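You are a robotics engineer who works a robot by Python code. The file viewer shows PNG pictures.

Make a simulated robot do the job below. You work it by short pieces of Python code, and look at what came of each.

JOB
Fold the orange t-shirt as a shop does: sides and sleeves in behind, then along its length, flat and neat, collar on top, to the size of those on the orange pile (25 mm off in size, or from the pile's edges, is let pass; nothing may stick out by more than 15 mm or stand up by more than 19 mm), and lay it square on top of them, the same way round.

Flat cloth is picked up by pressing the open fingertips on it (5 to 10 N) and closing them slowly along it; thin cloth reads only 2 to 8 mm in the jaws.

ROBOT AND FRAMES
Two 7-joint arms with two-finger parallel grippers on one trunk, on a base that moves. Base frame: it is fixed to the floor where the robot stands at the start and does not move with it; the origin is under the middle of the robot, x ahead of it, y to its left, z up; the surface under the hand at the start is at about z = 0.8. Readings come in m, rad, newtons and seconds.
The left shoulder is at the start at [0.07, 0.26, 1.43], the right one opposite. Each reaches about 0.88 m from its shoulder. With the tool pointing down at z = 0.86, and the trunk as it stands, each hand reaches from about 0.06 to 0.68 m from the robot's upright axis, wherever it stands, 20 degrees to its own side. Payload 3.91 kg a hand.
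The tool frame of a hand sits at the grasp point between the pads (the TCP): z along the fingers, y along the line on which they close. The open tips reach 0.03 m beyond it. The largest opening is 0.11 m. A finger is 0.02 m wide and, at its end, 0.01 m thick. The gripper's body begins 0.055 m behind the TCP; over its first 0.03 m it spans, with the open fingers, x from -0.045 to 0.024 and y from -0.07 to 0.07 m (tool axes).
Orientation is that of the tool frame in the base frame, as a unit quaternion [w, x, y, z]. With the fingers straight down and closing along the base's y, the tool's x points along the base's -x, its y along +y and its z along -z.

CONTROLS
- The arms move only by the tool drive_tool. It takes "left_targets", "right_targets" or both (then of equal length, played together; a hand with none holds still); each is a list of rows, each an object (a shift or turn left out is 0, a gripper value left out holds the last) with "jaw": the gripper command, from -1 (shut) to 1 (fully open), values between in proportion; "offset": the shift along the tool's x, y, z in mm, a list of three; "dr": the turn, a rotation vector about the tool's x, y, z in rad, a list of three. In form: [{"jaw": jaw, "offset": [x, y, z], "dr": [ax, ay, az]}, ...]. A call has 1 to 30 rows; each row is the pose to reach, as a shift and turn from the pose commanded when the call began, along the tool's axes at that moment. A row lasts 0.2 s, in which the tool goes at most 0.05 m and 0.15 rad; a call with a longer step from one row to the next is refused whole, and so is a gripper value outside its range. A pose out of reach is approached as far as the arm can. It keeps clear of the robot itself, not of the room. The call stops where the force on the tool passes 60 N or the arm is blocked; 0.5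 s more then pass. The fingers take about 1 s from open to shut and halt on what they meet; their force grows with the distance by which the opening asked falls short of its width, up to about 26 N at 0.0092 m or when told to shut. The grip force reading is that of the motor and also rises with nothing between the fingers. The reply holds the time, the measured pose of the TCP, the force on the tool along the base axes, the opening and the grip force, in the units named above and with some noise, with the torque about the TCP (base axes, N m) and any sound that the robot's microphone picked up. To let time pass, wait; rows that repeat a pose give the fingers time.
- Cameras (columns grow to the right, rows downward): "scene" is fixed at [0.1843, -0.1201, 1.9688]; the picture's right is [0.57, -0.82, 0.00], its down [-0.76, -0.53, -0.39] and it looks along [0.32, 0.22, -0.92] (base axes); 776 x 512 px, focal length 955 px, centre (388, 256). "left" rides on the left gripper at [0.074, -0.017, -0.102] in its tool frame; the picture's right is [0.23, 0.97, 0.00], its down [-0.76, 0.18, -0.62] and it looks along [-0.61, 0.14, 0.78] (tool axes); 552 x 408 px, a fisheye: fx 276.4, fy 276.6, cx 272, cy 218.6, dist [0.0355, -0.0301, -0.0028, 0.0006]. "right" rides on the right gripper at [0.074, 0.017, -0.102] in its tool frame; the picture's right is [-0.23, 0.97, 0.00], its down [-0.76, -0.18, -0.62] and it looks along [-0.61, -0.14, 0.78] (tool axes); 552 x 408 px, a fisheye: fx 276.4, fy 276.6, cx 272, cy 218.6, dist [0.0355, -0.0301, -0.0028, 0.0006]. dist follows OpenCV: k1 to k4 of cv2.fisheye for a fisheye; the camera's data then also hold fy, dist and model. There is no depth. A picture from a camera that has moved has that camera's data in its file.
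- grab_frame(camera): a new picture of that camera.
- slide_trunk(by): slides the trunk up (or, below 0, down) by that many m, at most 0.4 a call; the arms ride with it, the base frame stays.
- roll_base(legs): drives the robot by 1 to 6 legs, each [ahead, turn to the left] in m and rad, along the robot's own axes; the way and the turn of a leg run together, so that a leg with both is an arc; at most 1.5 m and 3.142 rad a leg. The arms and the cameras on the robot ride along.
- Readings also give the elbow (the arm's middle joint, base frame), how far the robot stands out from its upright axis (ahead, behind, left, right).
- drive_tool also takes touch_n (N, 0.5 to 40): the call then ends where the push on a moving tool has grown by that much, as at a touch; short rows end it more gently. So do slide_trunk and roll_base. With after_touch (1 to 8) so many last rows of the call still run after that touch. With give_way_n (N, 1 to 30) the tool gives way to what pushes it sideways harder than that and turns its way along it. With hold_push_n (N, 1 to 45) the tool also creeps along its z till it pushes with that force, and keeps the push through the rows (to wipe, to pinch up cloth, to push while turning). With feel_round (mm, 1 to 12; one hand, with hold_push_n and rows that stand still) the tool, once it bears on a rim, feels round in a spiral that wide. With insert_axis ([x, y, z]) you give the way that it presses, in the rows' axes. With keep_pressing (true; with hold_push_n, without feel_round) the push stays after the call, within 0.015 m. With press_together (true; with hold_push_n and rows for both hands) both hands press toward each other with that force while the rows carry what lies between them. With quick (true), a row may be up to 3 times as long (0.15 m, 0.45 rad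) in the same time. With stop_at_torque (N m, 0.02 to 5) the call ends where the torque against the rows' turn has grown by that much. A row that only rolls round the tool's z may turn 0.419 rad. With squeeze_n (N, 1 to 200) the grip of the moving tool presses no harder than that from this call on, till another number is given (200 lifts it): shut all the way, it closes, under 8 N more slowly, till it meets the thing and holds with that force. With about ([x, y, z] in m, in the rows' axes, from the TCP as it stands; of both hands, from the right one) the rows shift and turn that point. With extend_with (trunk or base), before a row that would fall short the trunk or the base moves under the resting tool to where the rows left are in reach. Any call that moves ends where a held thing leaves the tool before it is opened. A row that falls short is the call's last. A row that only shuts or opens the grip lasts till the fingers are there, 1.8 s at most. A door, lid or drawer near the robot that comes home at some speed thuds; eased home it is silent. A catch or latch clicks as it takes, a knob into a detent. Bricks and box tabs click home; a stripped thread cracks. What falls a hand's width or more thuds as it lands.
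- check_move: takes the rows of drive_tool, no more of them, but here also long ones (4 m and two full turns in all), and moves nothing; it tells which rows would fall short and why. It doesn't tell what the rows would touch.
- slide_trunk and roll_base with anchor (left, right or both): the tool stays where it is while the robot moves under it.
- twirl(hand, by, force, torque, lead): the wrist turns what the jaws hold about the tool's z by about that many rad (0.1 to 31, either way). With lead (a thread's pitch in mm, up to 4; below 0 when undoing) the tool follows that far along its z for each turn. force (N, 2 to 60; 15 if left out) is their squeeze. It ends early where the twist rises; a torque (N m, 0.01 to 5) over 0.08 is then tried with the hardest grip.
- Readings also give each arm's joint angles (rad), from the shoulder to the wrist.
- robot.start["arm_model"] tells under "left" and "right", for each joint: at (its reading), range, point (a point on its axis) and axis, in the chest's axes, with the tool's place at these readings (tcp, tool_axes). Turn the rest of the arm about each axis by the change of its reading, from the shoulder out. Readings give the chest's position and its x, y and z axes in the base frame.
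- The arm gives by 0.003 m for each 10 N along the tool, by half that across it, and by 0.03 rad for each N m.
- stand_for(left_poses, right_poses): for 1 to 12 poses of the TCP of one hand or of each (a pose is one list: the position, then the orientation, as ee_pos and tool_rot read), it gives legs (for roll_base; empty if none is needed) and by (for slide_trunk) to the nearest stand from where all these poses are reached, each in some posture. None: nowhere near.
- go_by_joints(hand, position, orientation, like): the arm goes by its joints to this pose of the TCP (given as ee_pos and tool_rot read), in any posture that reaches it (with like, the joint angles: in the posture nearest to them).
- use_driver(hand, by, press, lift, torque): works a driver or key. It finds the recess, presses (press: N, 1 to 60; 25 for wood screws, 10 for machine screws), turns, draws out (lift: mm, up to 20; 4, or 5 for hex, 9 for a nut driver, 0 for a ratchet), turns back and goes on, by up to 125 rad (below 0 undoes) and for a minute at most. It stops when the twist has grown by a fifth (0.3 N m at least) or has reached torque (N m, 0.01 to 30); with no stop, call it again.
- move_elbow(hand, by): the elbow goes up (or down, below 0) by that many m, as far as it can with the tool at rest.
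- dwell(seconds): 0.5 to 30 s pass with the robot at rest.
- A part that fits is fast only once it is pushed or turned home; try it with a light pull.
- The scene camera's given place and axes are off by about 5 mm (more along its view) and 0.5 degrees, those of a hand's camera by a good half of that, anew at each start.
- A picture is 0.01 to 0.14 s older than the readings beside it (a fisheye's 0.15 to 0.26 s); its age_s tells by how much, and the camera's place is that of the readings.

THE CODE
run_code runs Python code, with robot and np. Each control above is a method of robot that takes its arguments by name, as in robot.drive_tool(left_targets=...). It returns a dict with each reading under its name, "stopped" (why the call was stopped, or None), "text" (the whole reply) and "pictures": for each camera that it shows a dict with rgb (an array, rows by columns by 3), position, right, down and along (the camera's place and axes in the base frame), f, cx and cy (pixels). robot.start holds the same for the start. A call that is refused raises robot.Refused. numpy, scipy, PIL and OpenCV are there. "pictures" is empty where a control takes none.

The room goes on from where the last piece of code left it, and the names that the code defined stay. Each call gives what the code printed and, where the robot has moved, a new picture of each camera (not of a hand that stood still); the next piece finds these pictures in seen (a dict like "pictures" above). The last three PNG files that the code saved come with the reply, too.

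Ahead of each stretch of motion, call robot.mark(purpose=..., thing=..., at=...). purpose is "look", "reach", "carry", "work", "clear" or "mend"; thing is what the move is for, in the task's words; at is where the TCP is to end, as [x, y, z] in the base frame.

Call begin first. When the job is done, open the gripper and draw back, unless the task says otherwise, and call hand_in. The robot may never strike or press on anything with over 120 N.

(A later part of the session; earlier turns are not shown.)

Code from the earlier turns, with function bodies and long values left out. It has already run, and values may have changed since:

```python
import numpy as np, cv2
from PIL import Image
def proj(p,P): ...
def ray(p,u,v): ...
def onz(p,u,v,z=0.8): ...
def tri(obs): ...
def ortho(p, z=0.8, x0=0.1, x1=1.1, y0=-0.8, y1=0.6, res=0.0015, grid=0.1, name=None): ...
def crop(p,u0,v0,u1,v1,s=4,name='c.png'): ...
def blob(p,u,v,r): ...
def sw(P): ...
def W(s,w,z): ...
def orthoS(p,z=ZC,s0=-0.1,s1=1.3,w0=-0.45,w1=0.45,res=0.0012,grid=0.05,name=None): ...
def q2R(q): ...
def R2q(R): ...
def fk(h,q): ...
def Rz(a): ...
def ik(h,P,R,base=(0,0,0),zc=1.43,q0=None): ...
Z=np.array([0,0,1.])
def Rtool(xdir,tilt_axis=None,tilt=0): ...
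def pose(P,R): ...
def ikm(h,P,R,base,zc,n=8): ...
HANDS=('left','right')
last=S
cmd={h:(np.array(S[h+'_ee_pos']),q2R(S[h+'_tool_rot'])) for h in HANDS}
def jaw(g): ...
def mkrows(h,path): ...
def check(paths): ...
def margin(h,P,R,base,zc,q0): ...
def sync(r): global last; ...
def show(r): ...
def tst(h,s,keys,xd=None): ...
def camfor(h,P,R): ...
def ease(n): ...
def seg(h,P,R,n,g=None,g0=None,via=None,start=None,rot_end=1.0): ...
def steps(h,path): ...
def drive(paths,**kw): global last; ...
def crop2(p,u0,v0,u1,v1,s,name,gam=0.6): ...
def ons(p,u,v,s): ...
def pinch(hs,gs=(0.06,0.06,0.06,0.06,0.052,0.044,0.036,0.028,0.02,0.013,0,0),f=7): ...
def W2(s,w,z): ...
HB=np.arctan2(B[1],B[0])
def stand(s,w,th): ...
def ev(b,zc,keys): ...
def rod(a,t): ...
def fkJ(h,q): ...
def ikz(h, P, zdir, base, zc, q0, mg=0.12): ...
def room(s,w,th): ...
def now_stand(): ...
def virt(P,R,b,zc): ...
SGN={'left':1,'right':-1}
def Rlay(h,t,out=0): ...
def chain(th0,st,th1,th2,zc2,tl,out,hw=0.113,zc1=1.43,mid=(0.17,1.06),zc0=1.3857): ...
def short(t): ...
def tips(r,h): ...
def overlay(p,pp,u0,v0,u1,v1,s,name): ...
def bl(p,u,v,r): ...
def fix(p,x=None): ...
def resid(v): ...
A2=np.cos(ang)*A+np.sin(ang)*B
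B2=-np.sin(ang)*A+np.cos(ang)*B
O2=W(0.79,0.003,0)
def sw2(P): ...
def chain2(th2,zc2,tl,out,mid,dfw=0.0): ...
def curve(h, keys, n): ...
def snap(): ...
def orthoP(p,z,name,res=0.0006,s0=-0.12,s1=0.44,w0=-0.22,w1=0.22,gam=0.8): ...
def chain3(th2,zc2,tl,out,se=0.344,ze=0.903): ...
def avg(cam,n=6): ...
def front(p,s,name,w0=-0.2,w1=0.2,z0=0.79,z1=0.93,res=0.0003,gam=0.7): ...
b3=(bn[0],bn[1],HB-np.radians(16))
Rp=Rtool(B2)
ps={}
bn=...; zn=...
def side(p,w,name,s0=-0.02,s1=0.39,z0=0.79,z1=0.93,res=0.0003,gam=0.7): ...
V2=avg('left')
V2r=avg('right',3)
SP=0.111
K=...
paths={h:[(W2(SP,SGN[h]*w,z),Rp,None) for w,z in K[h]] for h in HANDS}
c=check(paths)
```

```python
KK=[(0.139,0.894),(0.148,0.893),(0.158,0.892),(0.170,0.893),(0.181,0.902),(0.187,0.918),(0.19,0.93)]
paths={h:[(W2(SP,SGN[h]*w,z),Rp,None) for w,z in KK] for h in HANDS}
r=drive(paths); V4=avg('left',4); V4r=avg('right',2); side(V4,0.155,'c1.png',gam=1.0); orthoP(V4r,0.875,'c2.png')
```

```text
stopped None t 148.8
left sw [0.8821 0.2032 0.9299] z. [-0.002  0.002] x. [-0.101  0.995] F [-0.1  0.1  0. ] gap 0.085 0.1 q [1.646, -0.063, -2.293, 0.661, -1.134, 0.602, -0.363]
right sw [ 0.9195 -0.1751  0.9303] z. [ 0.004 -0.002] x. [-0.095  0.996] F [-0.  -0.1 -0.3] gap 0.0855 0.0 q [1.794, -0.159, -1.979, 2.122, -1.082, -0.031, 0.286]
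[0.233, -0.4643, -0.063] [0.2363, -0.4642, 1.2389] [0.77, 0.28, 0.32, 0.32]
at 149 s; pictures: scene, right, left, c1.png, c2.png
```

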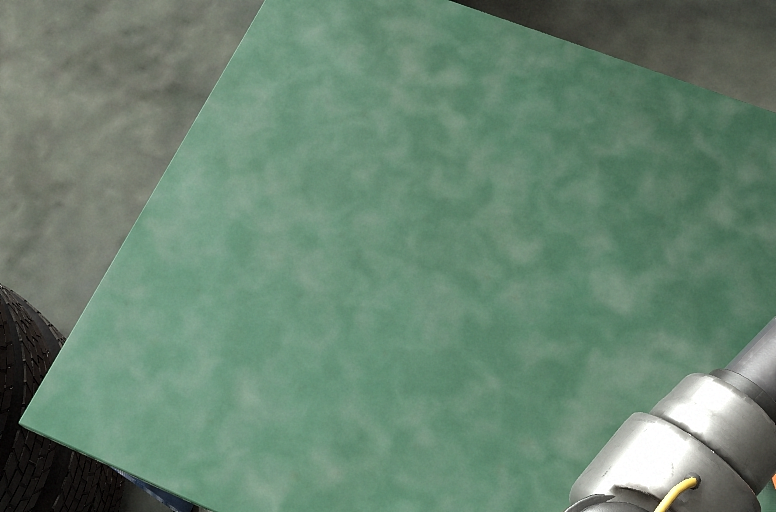

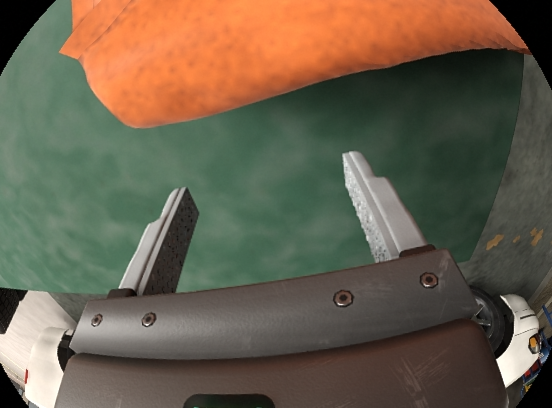

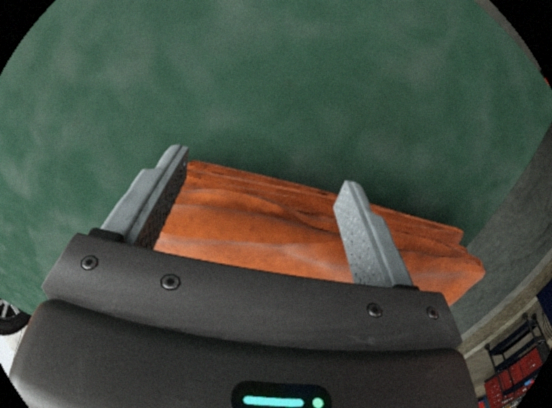

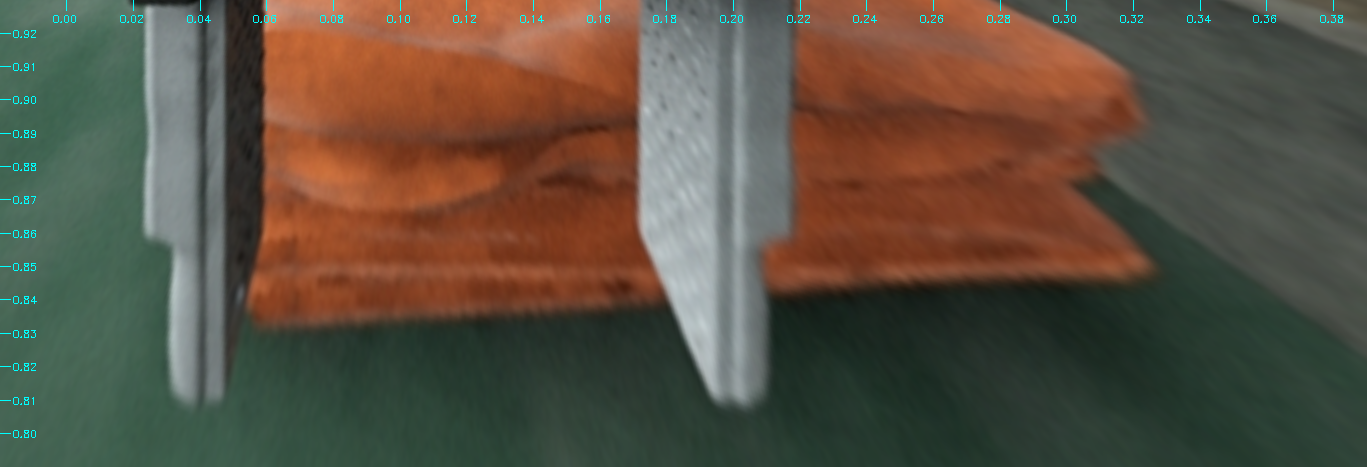

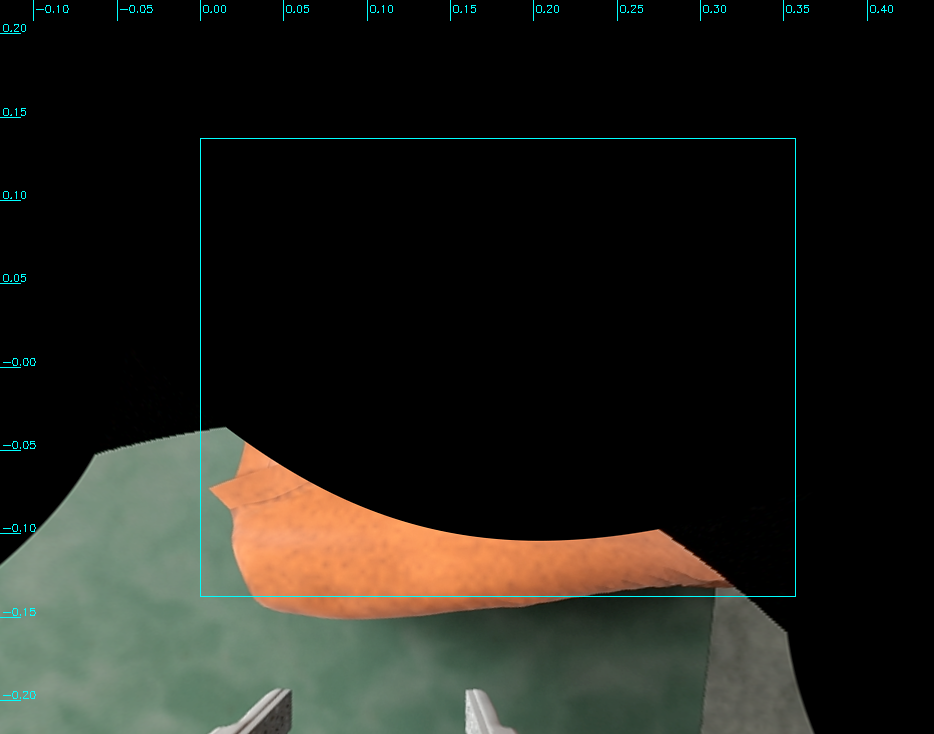

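```python
robot.mark(purpose='look',thing='orange t-shirt, width and flatness',at=[float(x) for x in W2(0.14,0.075,1.10)])
paths={'left':seg('left',W2(0.14,0.072,1.10),Rp,9,g=0.11,g0=0.085,via=W2(0.115,0.17,1.06)),'right':seg('right',W2(0.14,-0.19,1.06),Rp,9)}
c=check(paths); print(short(c))
if 'every row' in c:
    r=drive(paths); V5=avg('left',5); V5r=avg('right',3); orthoP(V5,0.88,'c1.png'); orthoP(V5r,0.88,'c2.png'); print(sw2(fix(V5)['position']),sw2(fix(V5r)['position']))
```

```text
every row is in reach
stopped None t 151.0
left sw [0.9222 0.0886 1.1005] z. [0.    0.006] x. [-0.097  0.995] F [ 0.1  0.2 -0.1] gap 0.1082 0.0 q [2.058, 0.047, -2.053, 1.342, -1.237, 0.569, 0.077]
right sw [ 0.9483 -0.1725  1.0601] z. [ 0.004 -0.002] x. [-0.097  0.995] F [-0.3 -0.1  0.2] gap 0.0855 0.0 q [2.079, 0.012, -1.772, 2.241, -1.105, 0.284, 0.302]
[0.233, -0.4643, -0.063] [0.2363, -0.4642, 1.2379] [0.67, 0.28, 0.33, 0.32]
[0.12622772 0.1463495  1.20276005] [ 0.16144555 -0.113979    1.16067615]
at 151 s; pictures: scene, right, left, c1.png, c2.png
```

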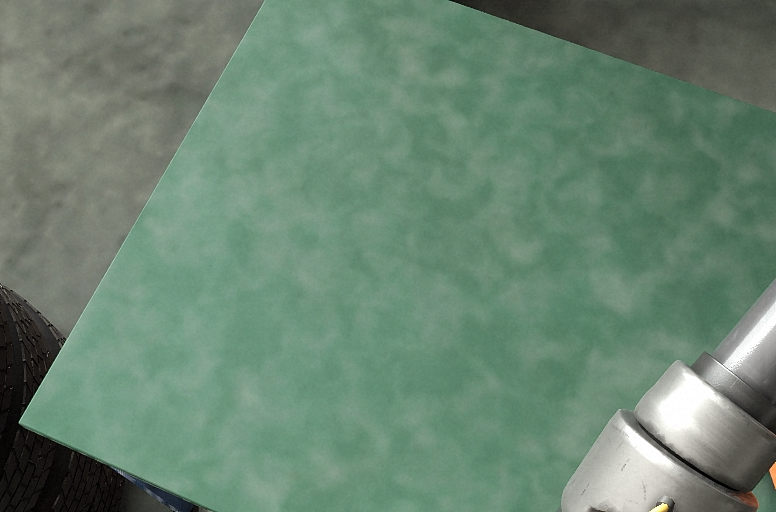

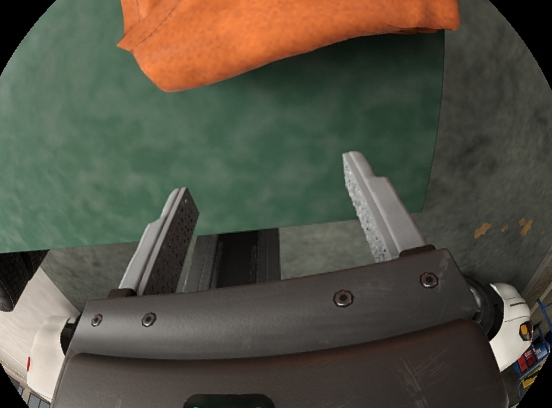

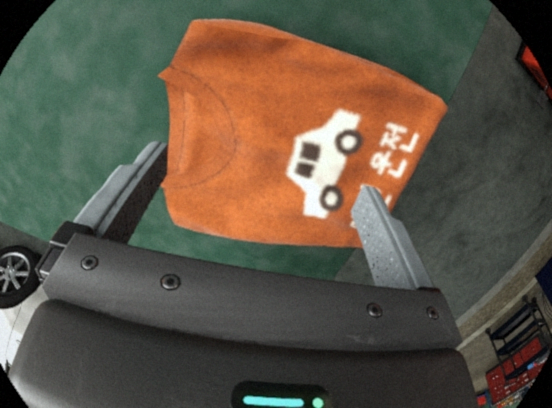

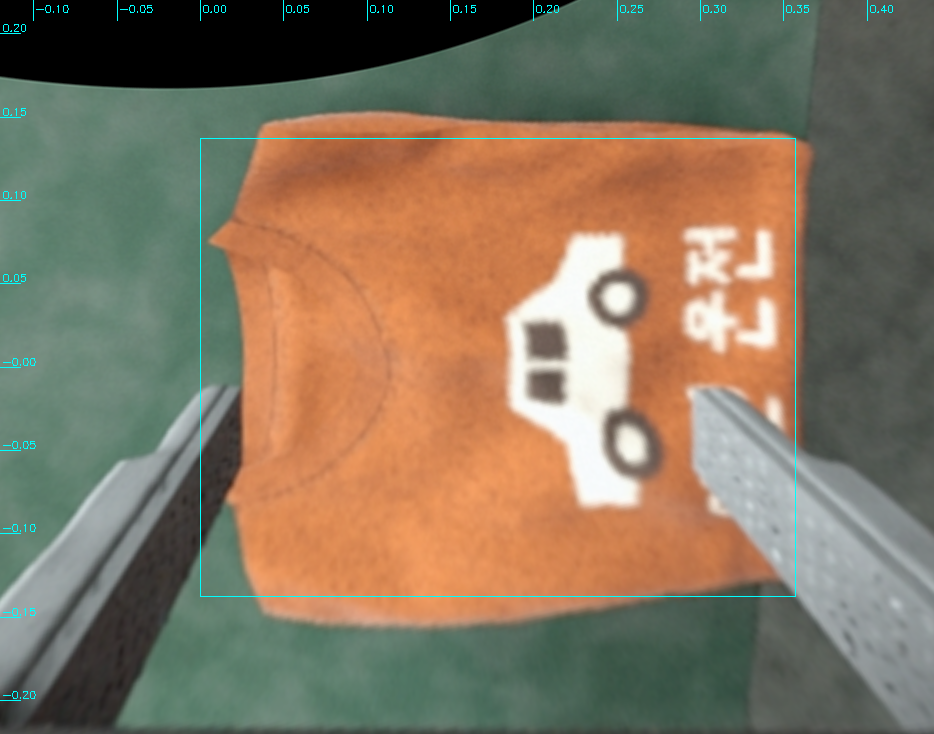

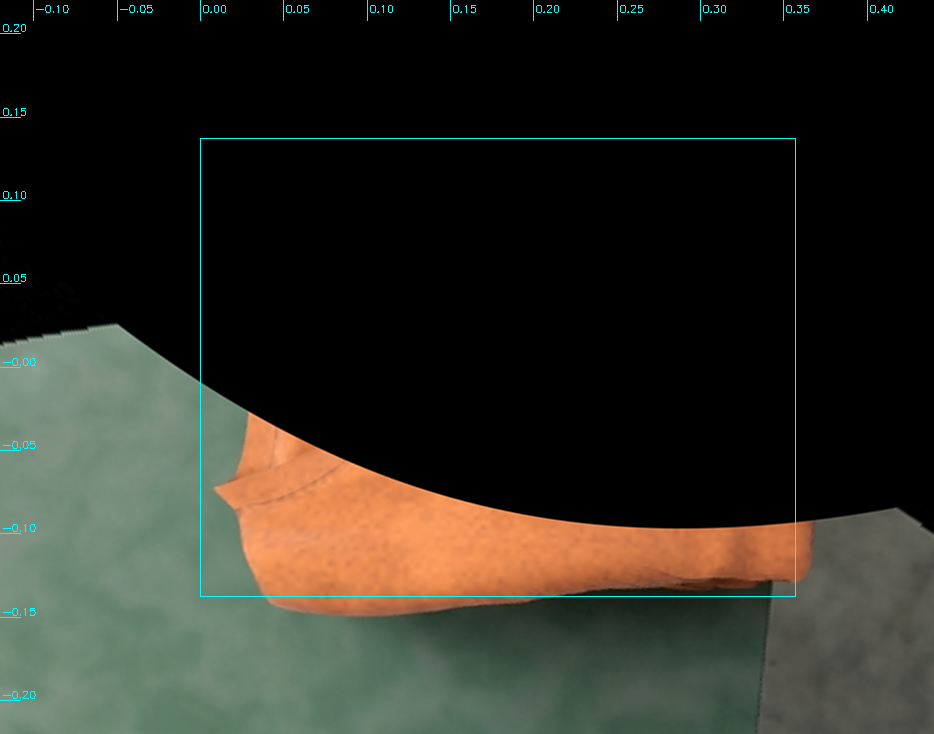

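```python
robot.mark(purpose='mend',thing='orange t-shirt, square the sides at the shoulders',at=[float(x) for x in W2(0.103,-0.122,0.897)])
SP=0.103; paths={}
for h in HANDS:
    w0=0.172 if h=='left' else 0.168; w1=0.127 if h=='left' else 0.122
    pp=seg(h,W2(SP,SGN[h]*w0,0.912),Rp,10,g=0.048,g0=last[h+'_finger_gap'],via=W2(SP,SGN[h]*0.2,1.0))
    pp+=[(W2(SP,SGN[h]*(w0+(w1-w0)*t),0.911-0.015*t),Rp,None) for t in ease(11)]
    paths[h]=pp
c=check(paths); print(short(c))
if 'every row' in c:
    r=drive(paths); V6=avg('left',4); V6r=avg('right',2); side(V6,0.125,'c1.png',gam=1.0)
```

```text
every row is in reach
stopped None t 155.8
left sw [0.8799 0.1394 0.8972] z. [0.004 0.002] x. [-0.099  0.995] F [0.2 1.6 1.8] gap 0.0478 0.0 q [1.653, 0.103, -2.115, 1.138, -1.103, 0.29, -0.115]
right sw [ 0.9049 -0.1097  0.8972] z. [ 0.002 -0.004] x. [-0.097  0.995] F [ 0.3 -3.2  4.7] gap 0.0485 0.1 q [1.731, -0.19, -2.051, 1.824, -1.042, 0.035, 0.04]
[0.233, -0.4643, -0.063] [0.2353, -0.4645, 1.2366] [0.71, 0.28, 0.36, 0.33]
at 156 s; pictures: scene, right, left, c1.png
```

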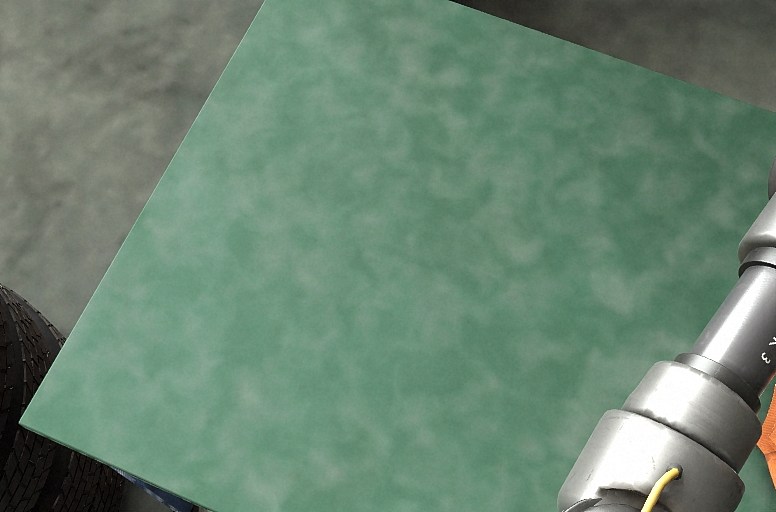

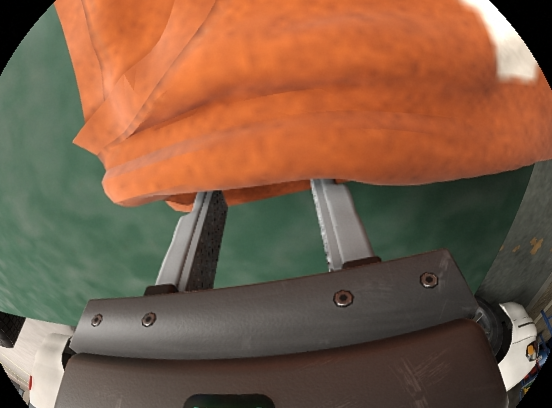

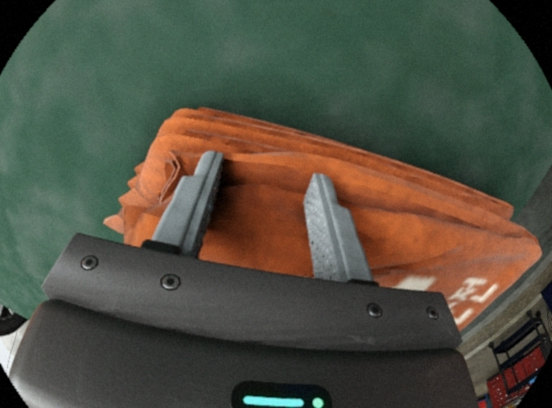

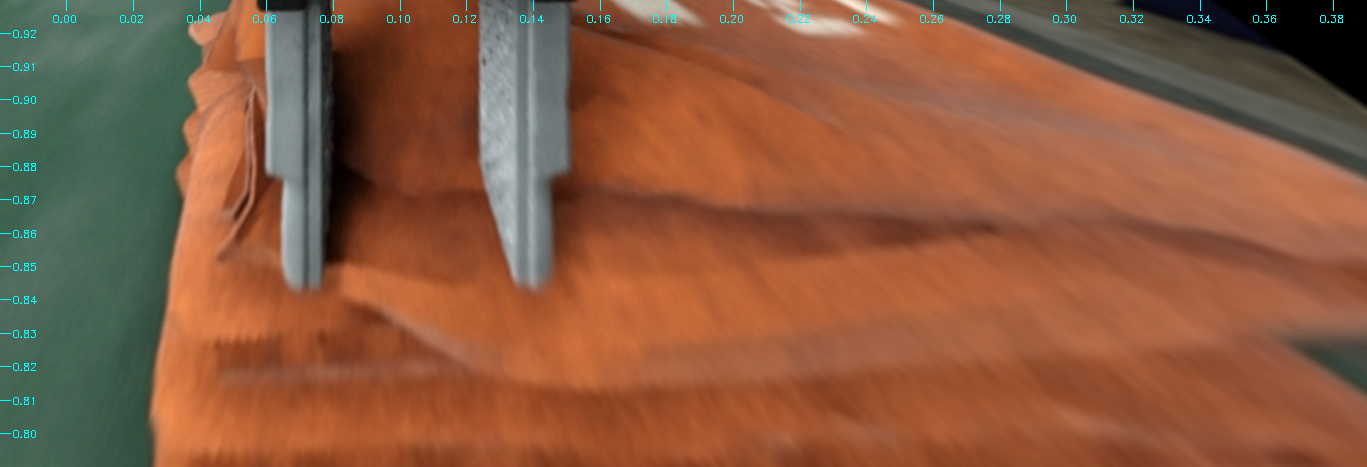

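```python
paths={}
for h in HANDS:
    w1=0.127 if h=='left' else 0.122
    pp=[(W2(SP,SGN[h]*(w1+dw),z),Rp,None) for dw,z in [(0.0,0.901),(0.003,0.906),(0.010,0.910),(0.022,0.913),(0.036,0.917),(0.05,0.925)]]
    T=W2(0.14,0.072,1.10) if h=='left' else W2(0.14,-0.19,1.06)
    pp+=seg(h,T,Rp,9,g=0.11,g0=0.048,start=pp[-1][:2],via=W2(SP,SGN[h]*0.2,1.03)); paths[h]=pp
c=check(paths); print(short(c))
if 'every row' in c:
    r=drive(paths); V7=avg('left',5); V7r=avg('right',3); orthoP(V7,0.88,'c1.png'); orthoP(V7r,0.88,'c2.png')
```

```text
every row is in reach
stopped None t 159.8
left sw [0.9231 0.0881 1.1005] z. [0.    0.002] x. [-0.099  0.995] F [-0.2  0.1 -0.3] gap 0.11 0.0 q [2.053, 0.045, -2.047, 1.335, -1.244, 0.569, 0.072]
right sw [ 0.948  -0.1727  1.0603] z. [0.002 0.002] x. [-0.097  0.995] F [-0.2 -0.2  0.2] gap 0.11 0.0 q [2.075, 0.012, -1.768, 2.243, -1.108, 0.279, 0.304]
[0.233, -0.4643, -0.063] [0.2361, -0.4644, 1.2384] [0.67, 0.28, 0.33, 0.32]
at 160 s; pictures: scene, right, left, c1.png, c2.png
```

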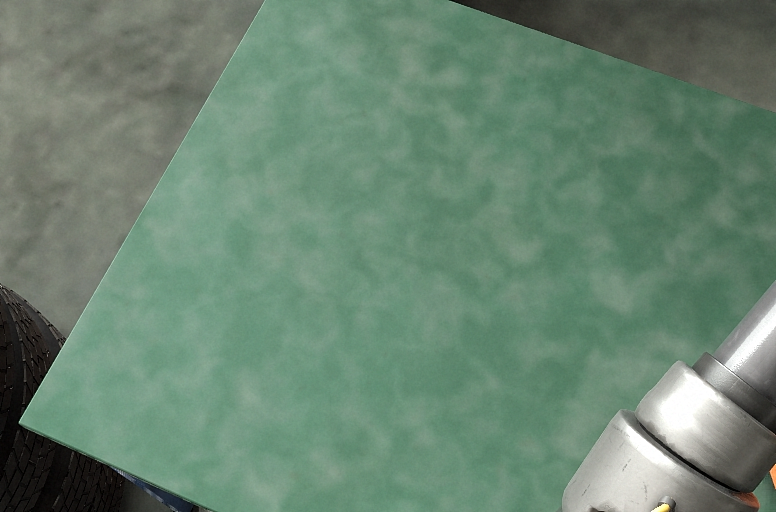

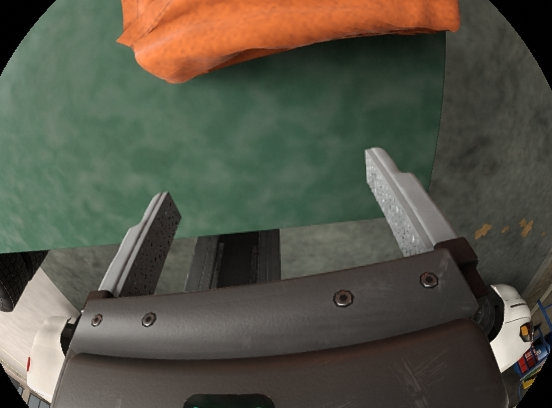

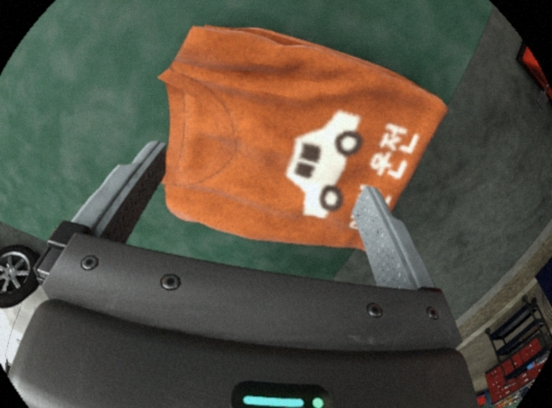

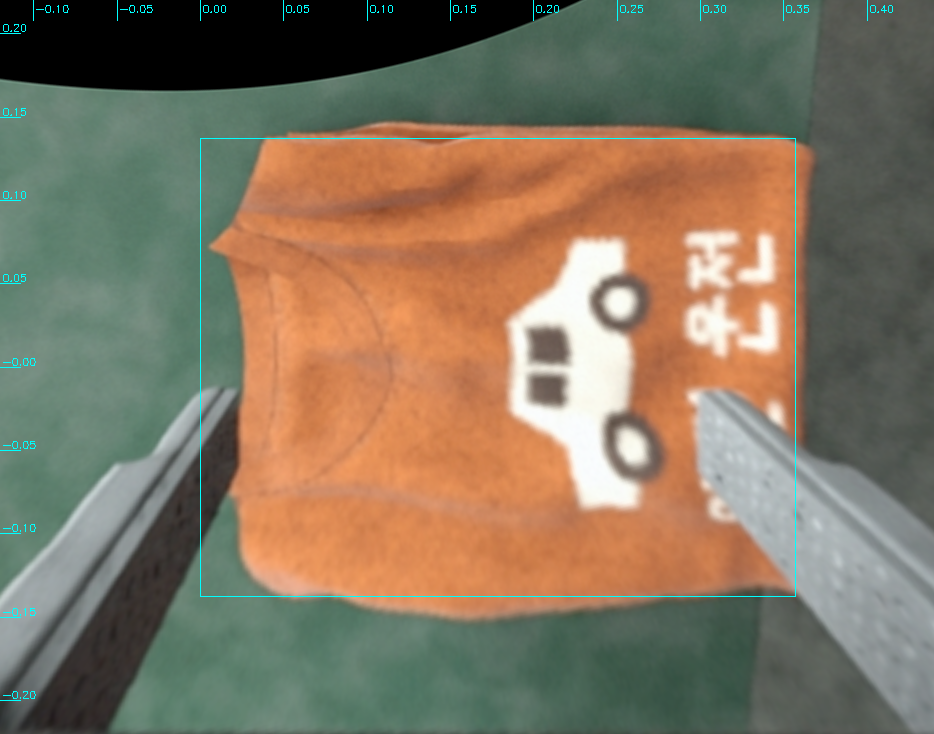

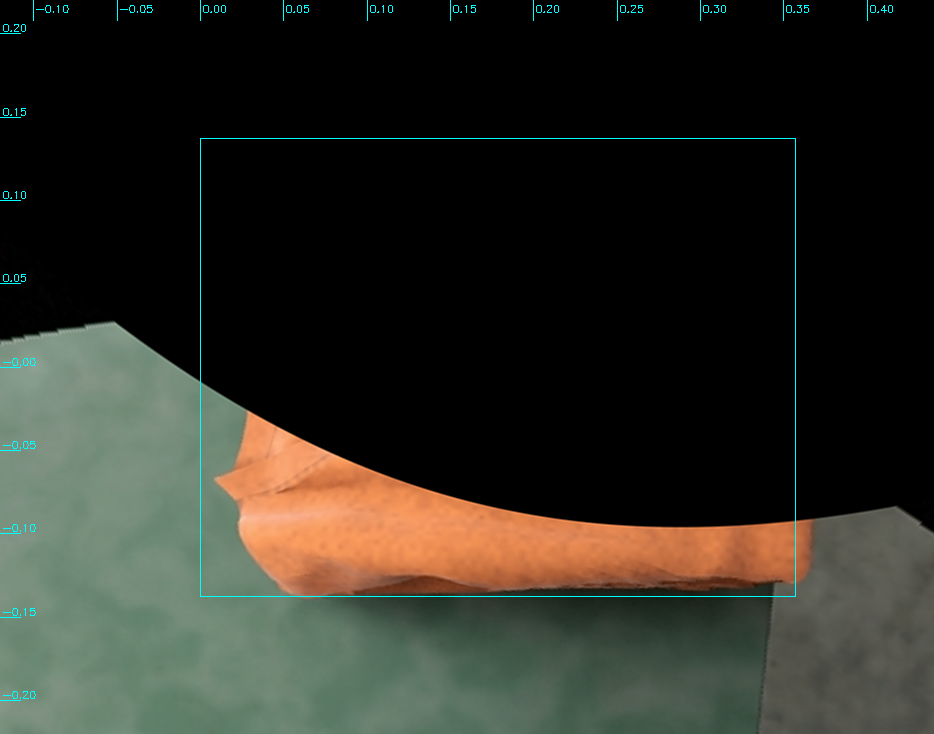

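```python
for tl,z in ((1.3,0.948),(1.2,0.938),(1.1,0.925)):
    Rlook=Rtool(-A2,B2,-tl); T=W2(-0.06,0.017,z)
    pp=seg('left',T,Rlook,21,via=W2(-0.02,0.05,1.08)); c=check({'left':pp}); print(tl,steps('left',pp),short(c), np.round(sw2(camfor('left',T,Rlook)['position']),3))
    if 'every row' in c: break
if 'every row' in c:
    robot.mark(purpose='look',thing='orange t-shirt, height of the ridges',at=[float(x) for x in T])
    r=drive({'left':pp}); V8=avg('left',6); front(V8,0.035,'c1.png',z1=0.94); front(V8,0.12,'c2.png',z1=0.94); print(sw2(fix(V8)['position']))
```

```text
1.3 (np.float64(0.018), 0.124) every row is in reach [-0.178 -0.     0.904]
stopped None t 164.5
left sw [0.7289 0.0135 0.9478] z. [0.958 0.099] x. [-0.266 -0.026] F [ 1.1  0.1 -1.1] gap 0.11 0.0 q [0.997, 1.22, -1.665, 2.005, 0.04, 0.326, 0.986]
right sw [ 0.9481 -0.1726  1.06  ] z. [ 0.002 -0.   ] x. [-0.097  0.995] F [ 0.  -0.4  0. ] gap 0.11 0.0 q [2.073, 0.012, -1.77, 2.243, -1.11, 0.278, 0.304]
[0.233, -0.4643, -0.063] [0.2361, -0.4642, 1.2387] [0.53, 0.28, 0.68, 0.32]
[-0.17861791  0.001649    0.90191749]
at 165 s; pictures: scene, left, c1.png, c2.png
```

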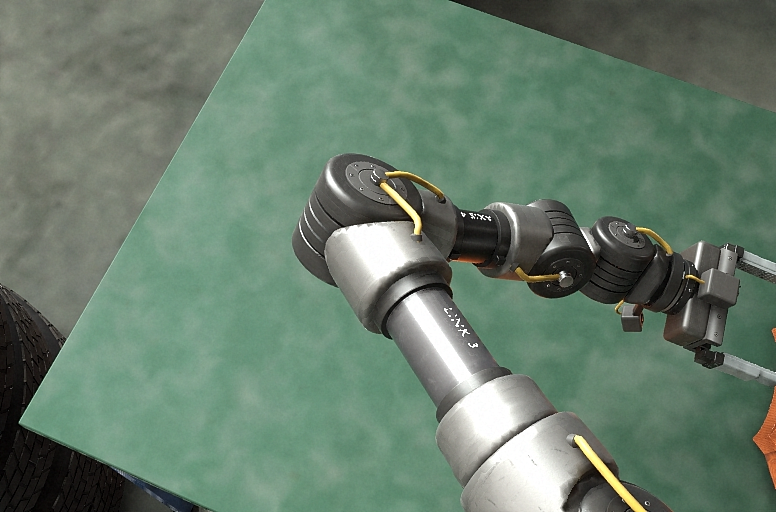

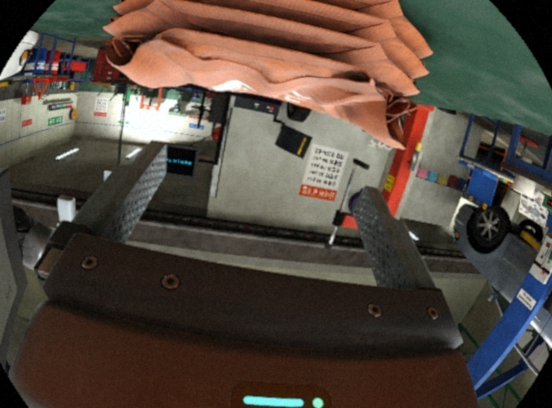

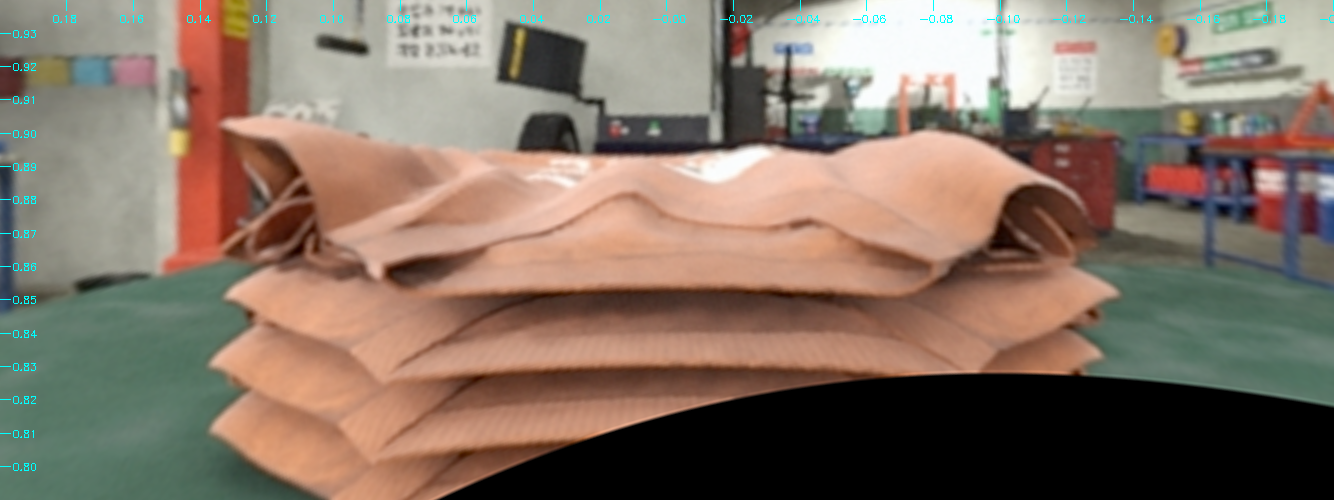

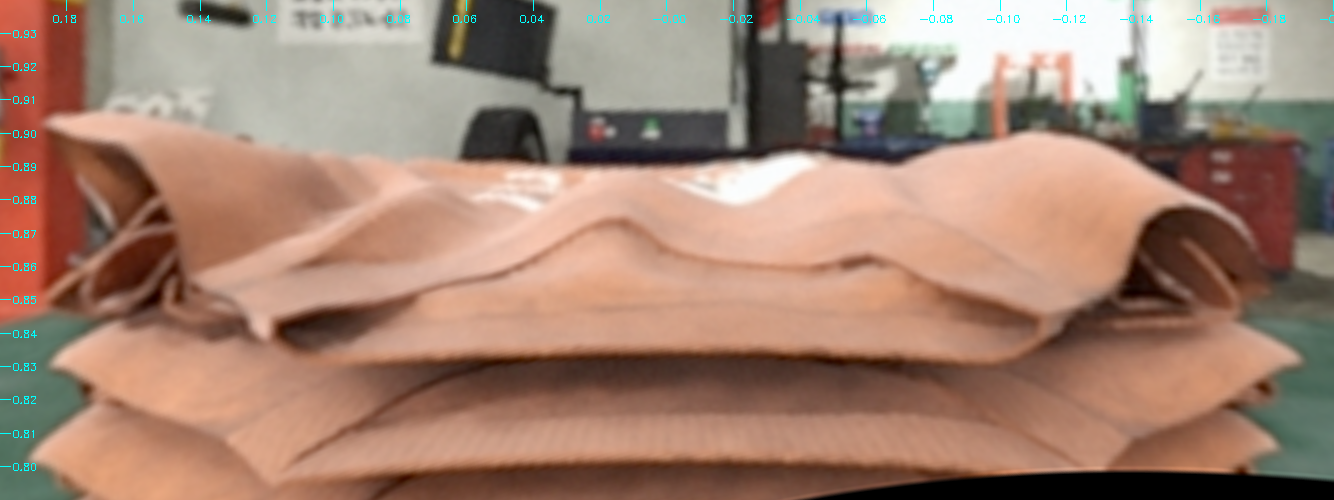

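```python
robot.mark(purpose='mend',thing='orange t-shirt, pat the shoulders flat',at=[float(x) for x in W2(0.105,-0.118,0.905)])
SPh={'left':0.098,'right':0.112}; Wa={'left':0.110,'right':-0.096}; Wb={'left':0.127,'right':-0.117}
paths={'left':seg('left',W2(SPh['left'],Wa['left'],0.945),Rp,19,g=0.075,g0=0.11,via=W2(-0.03,0.10,1.08)),
       'right':seg('right',W2(SPh['right'],Wa['right']-0.01,0.945),Rp,19,g=0.08,g0=0.11,via=W2(0.125,-0.17,0.99))}
for h in HANDS:
    wa=Wa[h]; 
    paths[h]+=[(W2(SPh[h],wa+(Wb[h]-wa)*t**1.6,0.938-0.033*min(1,t*1.15)),Rp,None) for t in np.linspace(0,1,10)]
c=check(paths); print(short(c),[steps(h,paths[h]) for h in HANDS])
if 'every row' in c:
    r=drive(paths); V9=avg('left',4); side(V9,0.14,'c1.png',gam=1.0)
```

```text
every row is in reach [(np.float64(0.02), 0.137), (np.float64(0.012), 0.0)]
stopped None t 170.6
left sw [0.8752 0.1391 0.9053] z. [-0.    -0.004] x. [-0.101  0.995] F [ 0.  -0.3  0.7] gap 0.075 0.1 q [1.689, 0.106, -2.168, 1.175, -1.065, 0.332, -0.079]
right sw [ 0.9136 -0.1025  0.9054] z. [-0.006  0.   ] x. [-0.097  0.995] F [-0.4  0.1  1. ] gap 0.0805 0.0 q [1.744, -0.159, -2.04, 1.831, -1.044, 0.042, 0.019]
[0.233, -0.4643, -0.063] [0.236, -0.4645, 1.2376] [0.71, 0.28, 0.36, 0.32]
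at 171 s; pictures: scene, right, left, c1.png
```

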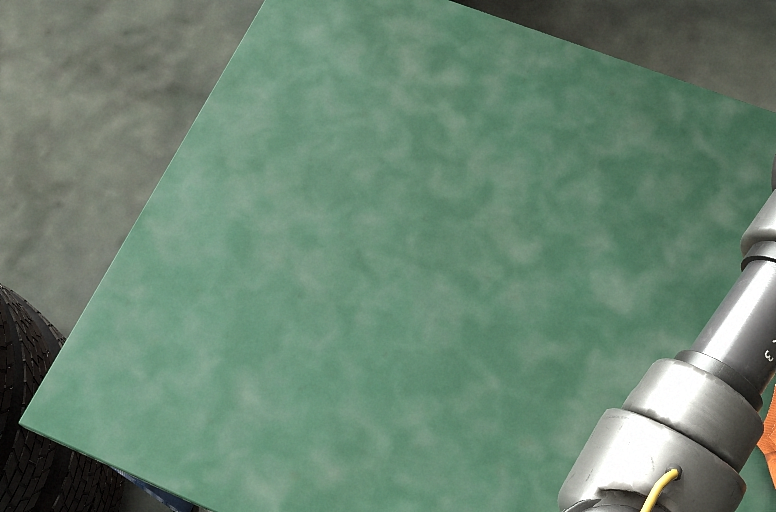

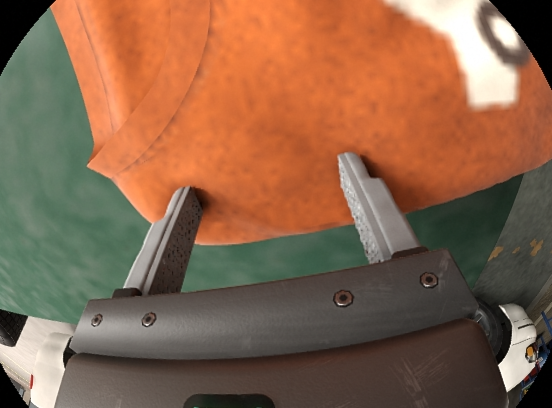

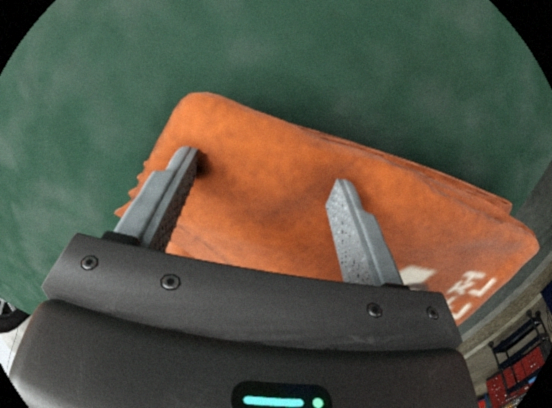

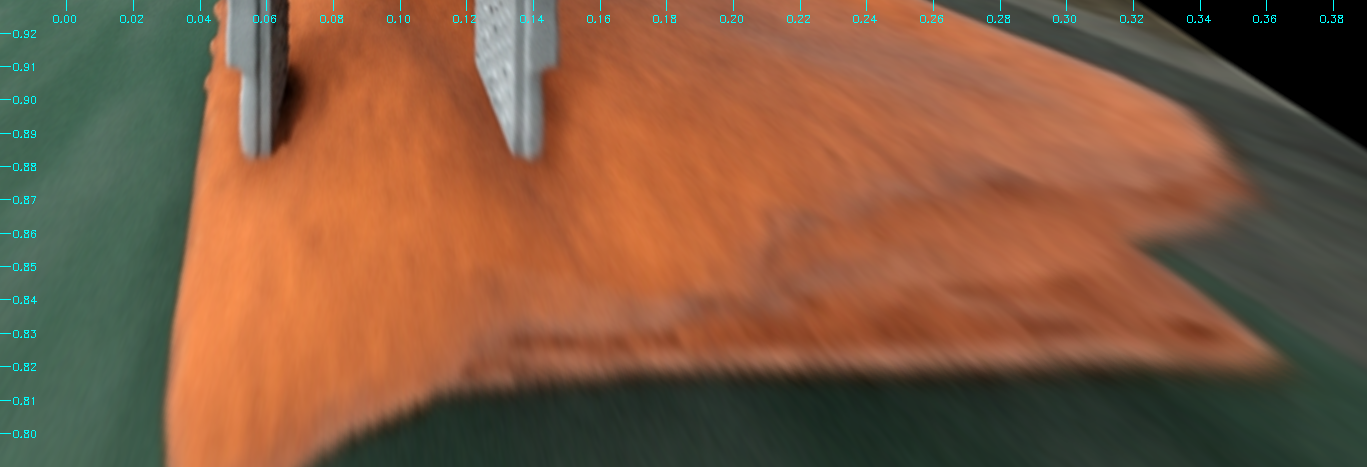

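```python
V9r=avg('right',2)
orthoP(V9,0.875,'c1.png'); orthoP(V9r,0.875,'c2.png')
for z in (0.86,0.875,0.89): print(z,np.round(sw2(onz(fix(V9),205,92,z)),3),np.round(sw2(onz(fix(V9r),225,245,z)),3))
print(sw2(fix(V9)['position']),sw2(fix(V9r)['position']))
```

```text
0.86 [0.057 0.163 0.86 ] [ 0.068 -0.17   0.86 ]
0.875 [0.06  0.167 0.875] [ 0.075 -0.157  0.875]
0.89 [0.062 0.171 0.89 ] [ 0.082 -0.143  0.89 ]
[0.0842803  0.20214895 1.0069377 ] [ 0.13460239 -0.04123486  1.00595615]
at 171 s; pictures: c1.png, c2.png
```

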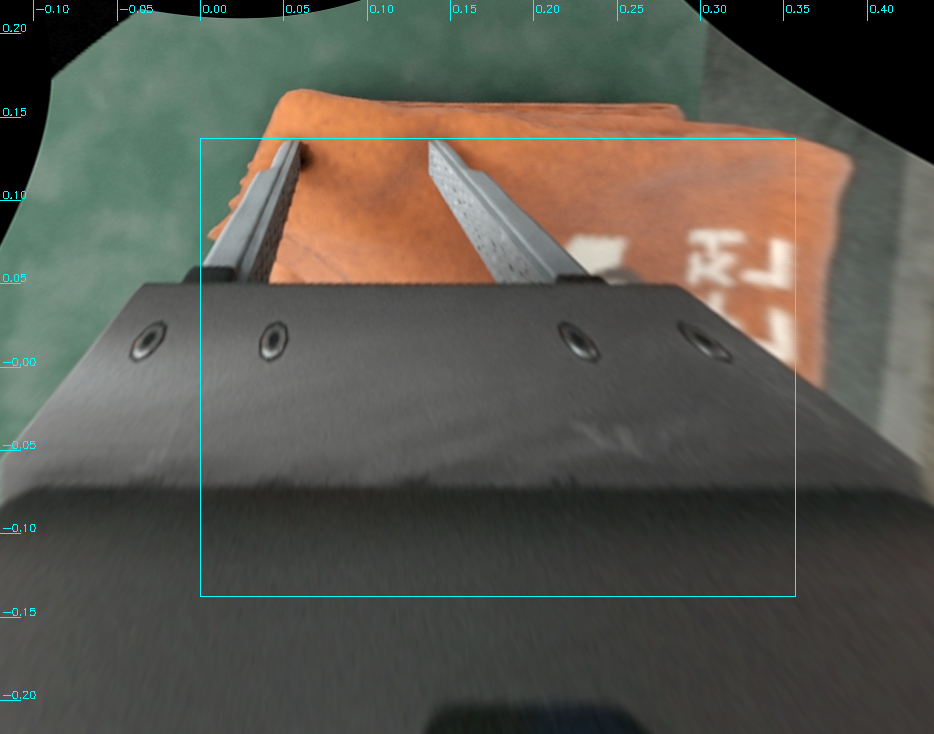

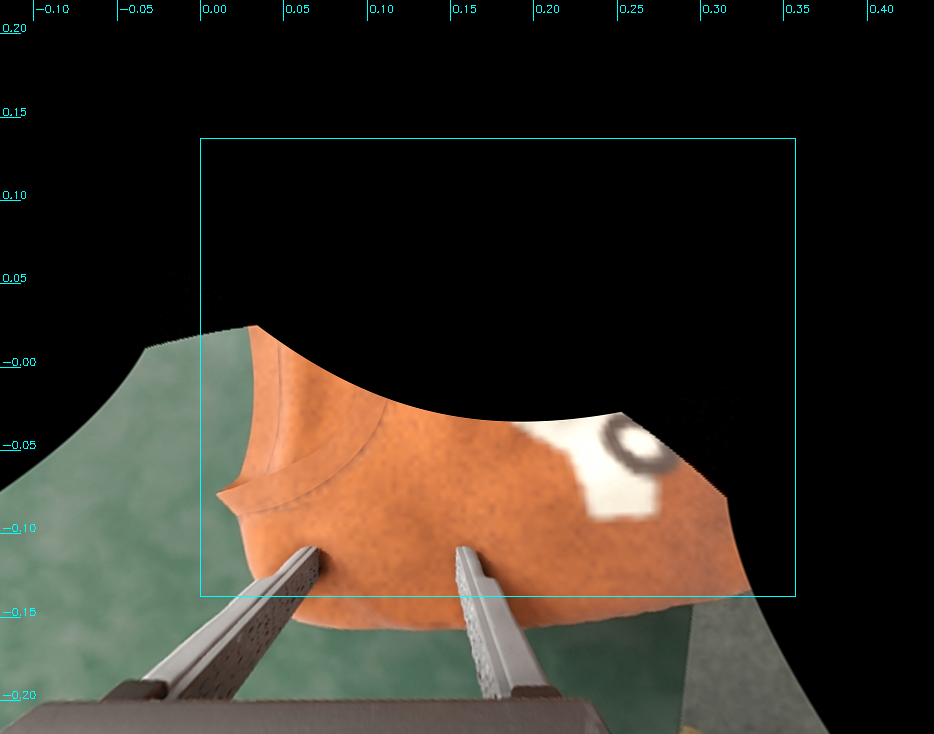

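```python
robot.mark(purpose='mend',thing='orange t-shirt, slide the flat side edges in',at=[float(x) for x in W2(0.112,-0.10,0.90)])
D={'left':0.018,'right':0.015}; YAW={'left':0.12,'right':0.0}
paths={}
for h in HANDS:
    P,R=cmd[h]
    paths[h]=[(P-Z*0.002,R,None),(P-Z*0.0035,R,None)]+[(P-Z*0.0035-SGN[h]*B2*D[h]*t,Rz(YAW[h]*t)@R,None) for t in ease(7)]
print(np.round([sw2(t) for t in [paths['left'][-1][0]+paths['left'][-1][1]@np.array([0,y,0.03]) for y in(-0.04,0.04)]],3))
r=drive(paths); V10=avg('left',4); V10r=avg('right',2); orthoP(V10,0.875,'c1.png'); orthoP(V10r,0.875,'c2.png')
```

```text
[[0.058 0.104 0.871]
 [0.138 0.114 0.871]]
stopped None t 172.8
left sw [0.8767 0.1211 0.9018] z. [0.004 0.   ] x. [-0.215  0.977] F [0.1 0.4 0.3] gap 0.075 0.1 q [1.684, 0.129, -2.138, 1.265, -1.066, 0.267, 0.094]
right sw [ 0.9118 -0.0885  0.9021] z. [-0.004  0.   ] x. [-0.095  0.996] F [-0.4 -1.2  1.6] gap 0.0805 0.1 q [1.731, -0.169, -2.054, 1.766, -1.038, 0.061, -0.028]
[0.233, -0.4643, -0.063] [0.236, -0.4641, 1.2398] [0.68, 0.28, 0.36, 0.32]
at 175 s; pictures: scene, right, left, c1.png, c2.png
```

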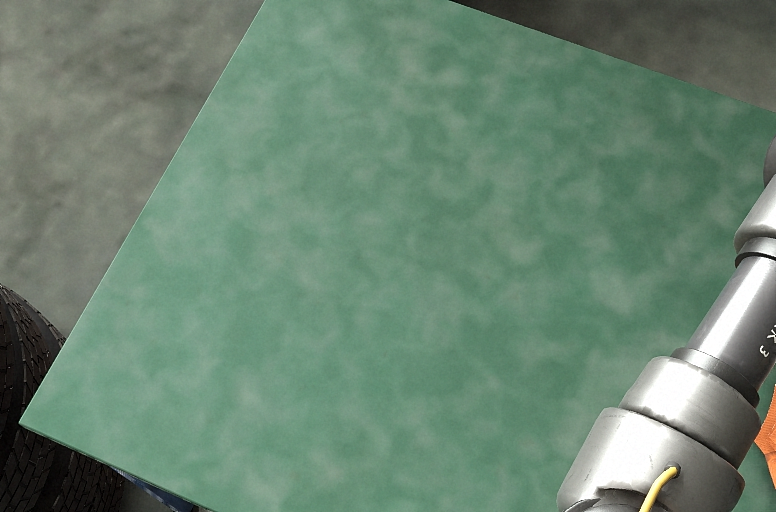

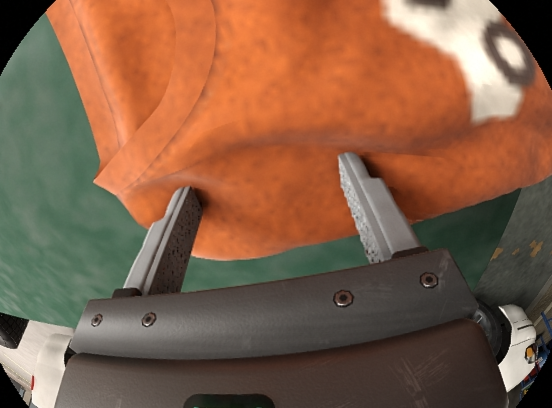

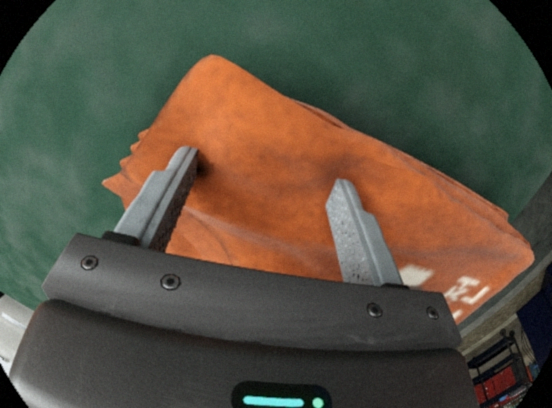

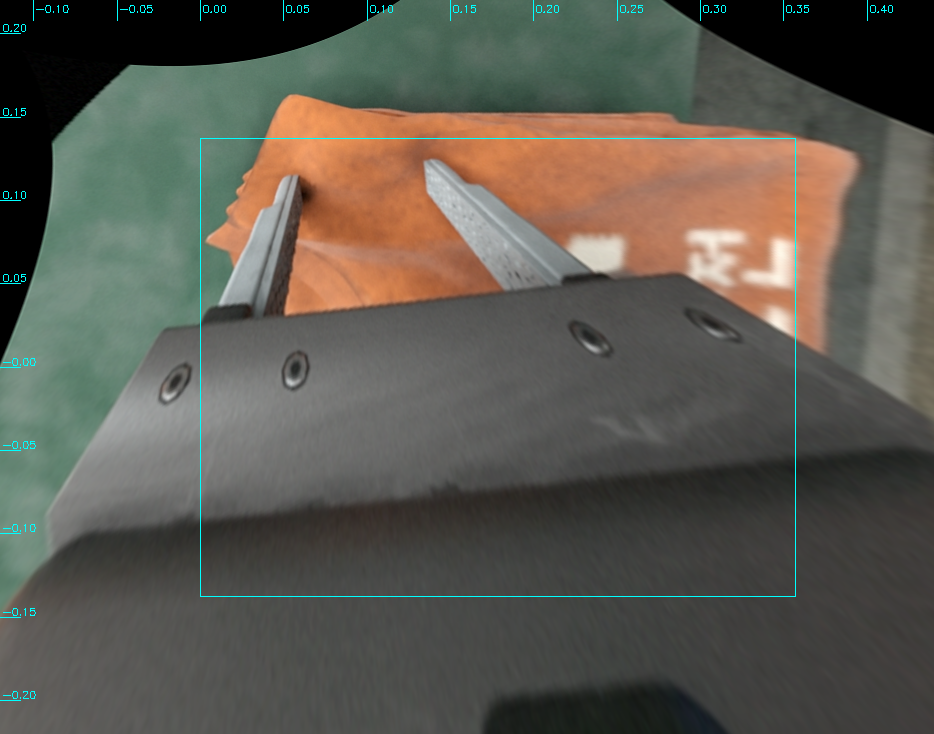

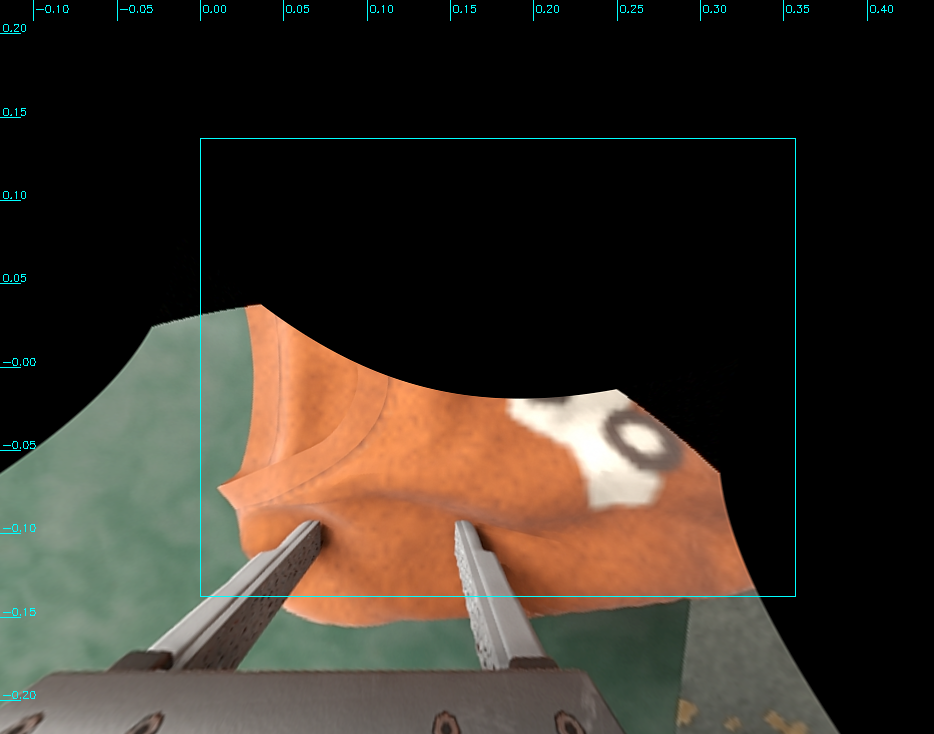

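```python
T={'left':W2(0.108,0.125,0.903),'right':W2(0.112,-0.116,0.904)}
r=drive({h:seg(h,T[h],Rp,6) for h in HANDS})
Va=avg('left',3); Var=avg('right',2)
paths={h:[(cmd[h][0],cmd[h][1],None)]*5+[(cmd[h][0]-SGN[h]*B2*0.02*t,cmd[h][1],None) for t in ease(9)] for h in HANDS}
r=drive(paths,hold_push_n=8)
Vb=avg('left',3); Vbr=avg('right',2)
kw=dict(s0=-0.02,s1=0.32,res=0.0005)
a=[orthoP(v,0.875,'t.png',w0=0.03,w1=0.19,**kw) for v in (Va,Vb)]; b=[orthoP(v,0.875,'t.png',w0=-0.19,w1=-0.03,**kw) for v in (Var,Vbr)]
Image.fromarray(np.vstack([np.hstack(a),np.hstack(b)])).save('c1.png')
import os; os.remove('t.png')
```

```text
stopped None t 179.9
left sw [0.885  0.1381 0.9025] z. [ 0.002 -0.004] x. [-0.097  0.995] F [-0.2 -0.5  0.1] gap 0.075 0.1 q [1.682, 0.077, -2.187, 1.148, -1.045, 0.344, -0.07]
right sw [ 0.9131 -0.1014  0.9041] z. [-0.006  0.   ] x. [-0.097  0.995] F [-0.4  0.3  0.9] gap 0.0805 0.1 q [1.735, -0.161, -2.044, 1.822, -1.045, 0.037, 0.012]
[0.233, -0.4643, -0.063] [0.236, -0.4642, 1.2398] [0.71, 0.28, 0.35, 0.32]
stopped None t 183.7
left sw [0.887  0.1205 0.8967] z. [0.007 0.01 ] x. [-0.101  0.995] F [-0.1  4.7  7.1] gap 0.075 0.0 q [1.676, 0.098, -2.157, 1.236, -1.044, 0.274, -0.012]
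right sw [ 0.911  -0.0844  0.8982] z. [ 0.002 -0.004] x. [-0.097  0.995] F [ 0.6 -4.8  7.3] gap 0.0805 0.0 q [1.719, -0.178, -2.059, 1.73, -1.044, 0.073, -0.052]
[0.233, -0.4643, -0.063] [0.2346, -0.4645, 1.2398] [0.69, 0.28, 0.35, 0.33]
at 186 s; pictures: scene, right, left, c1.png
```

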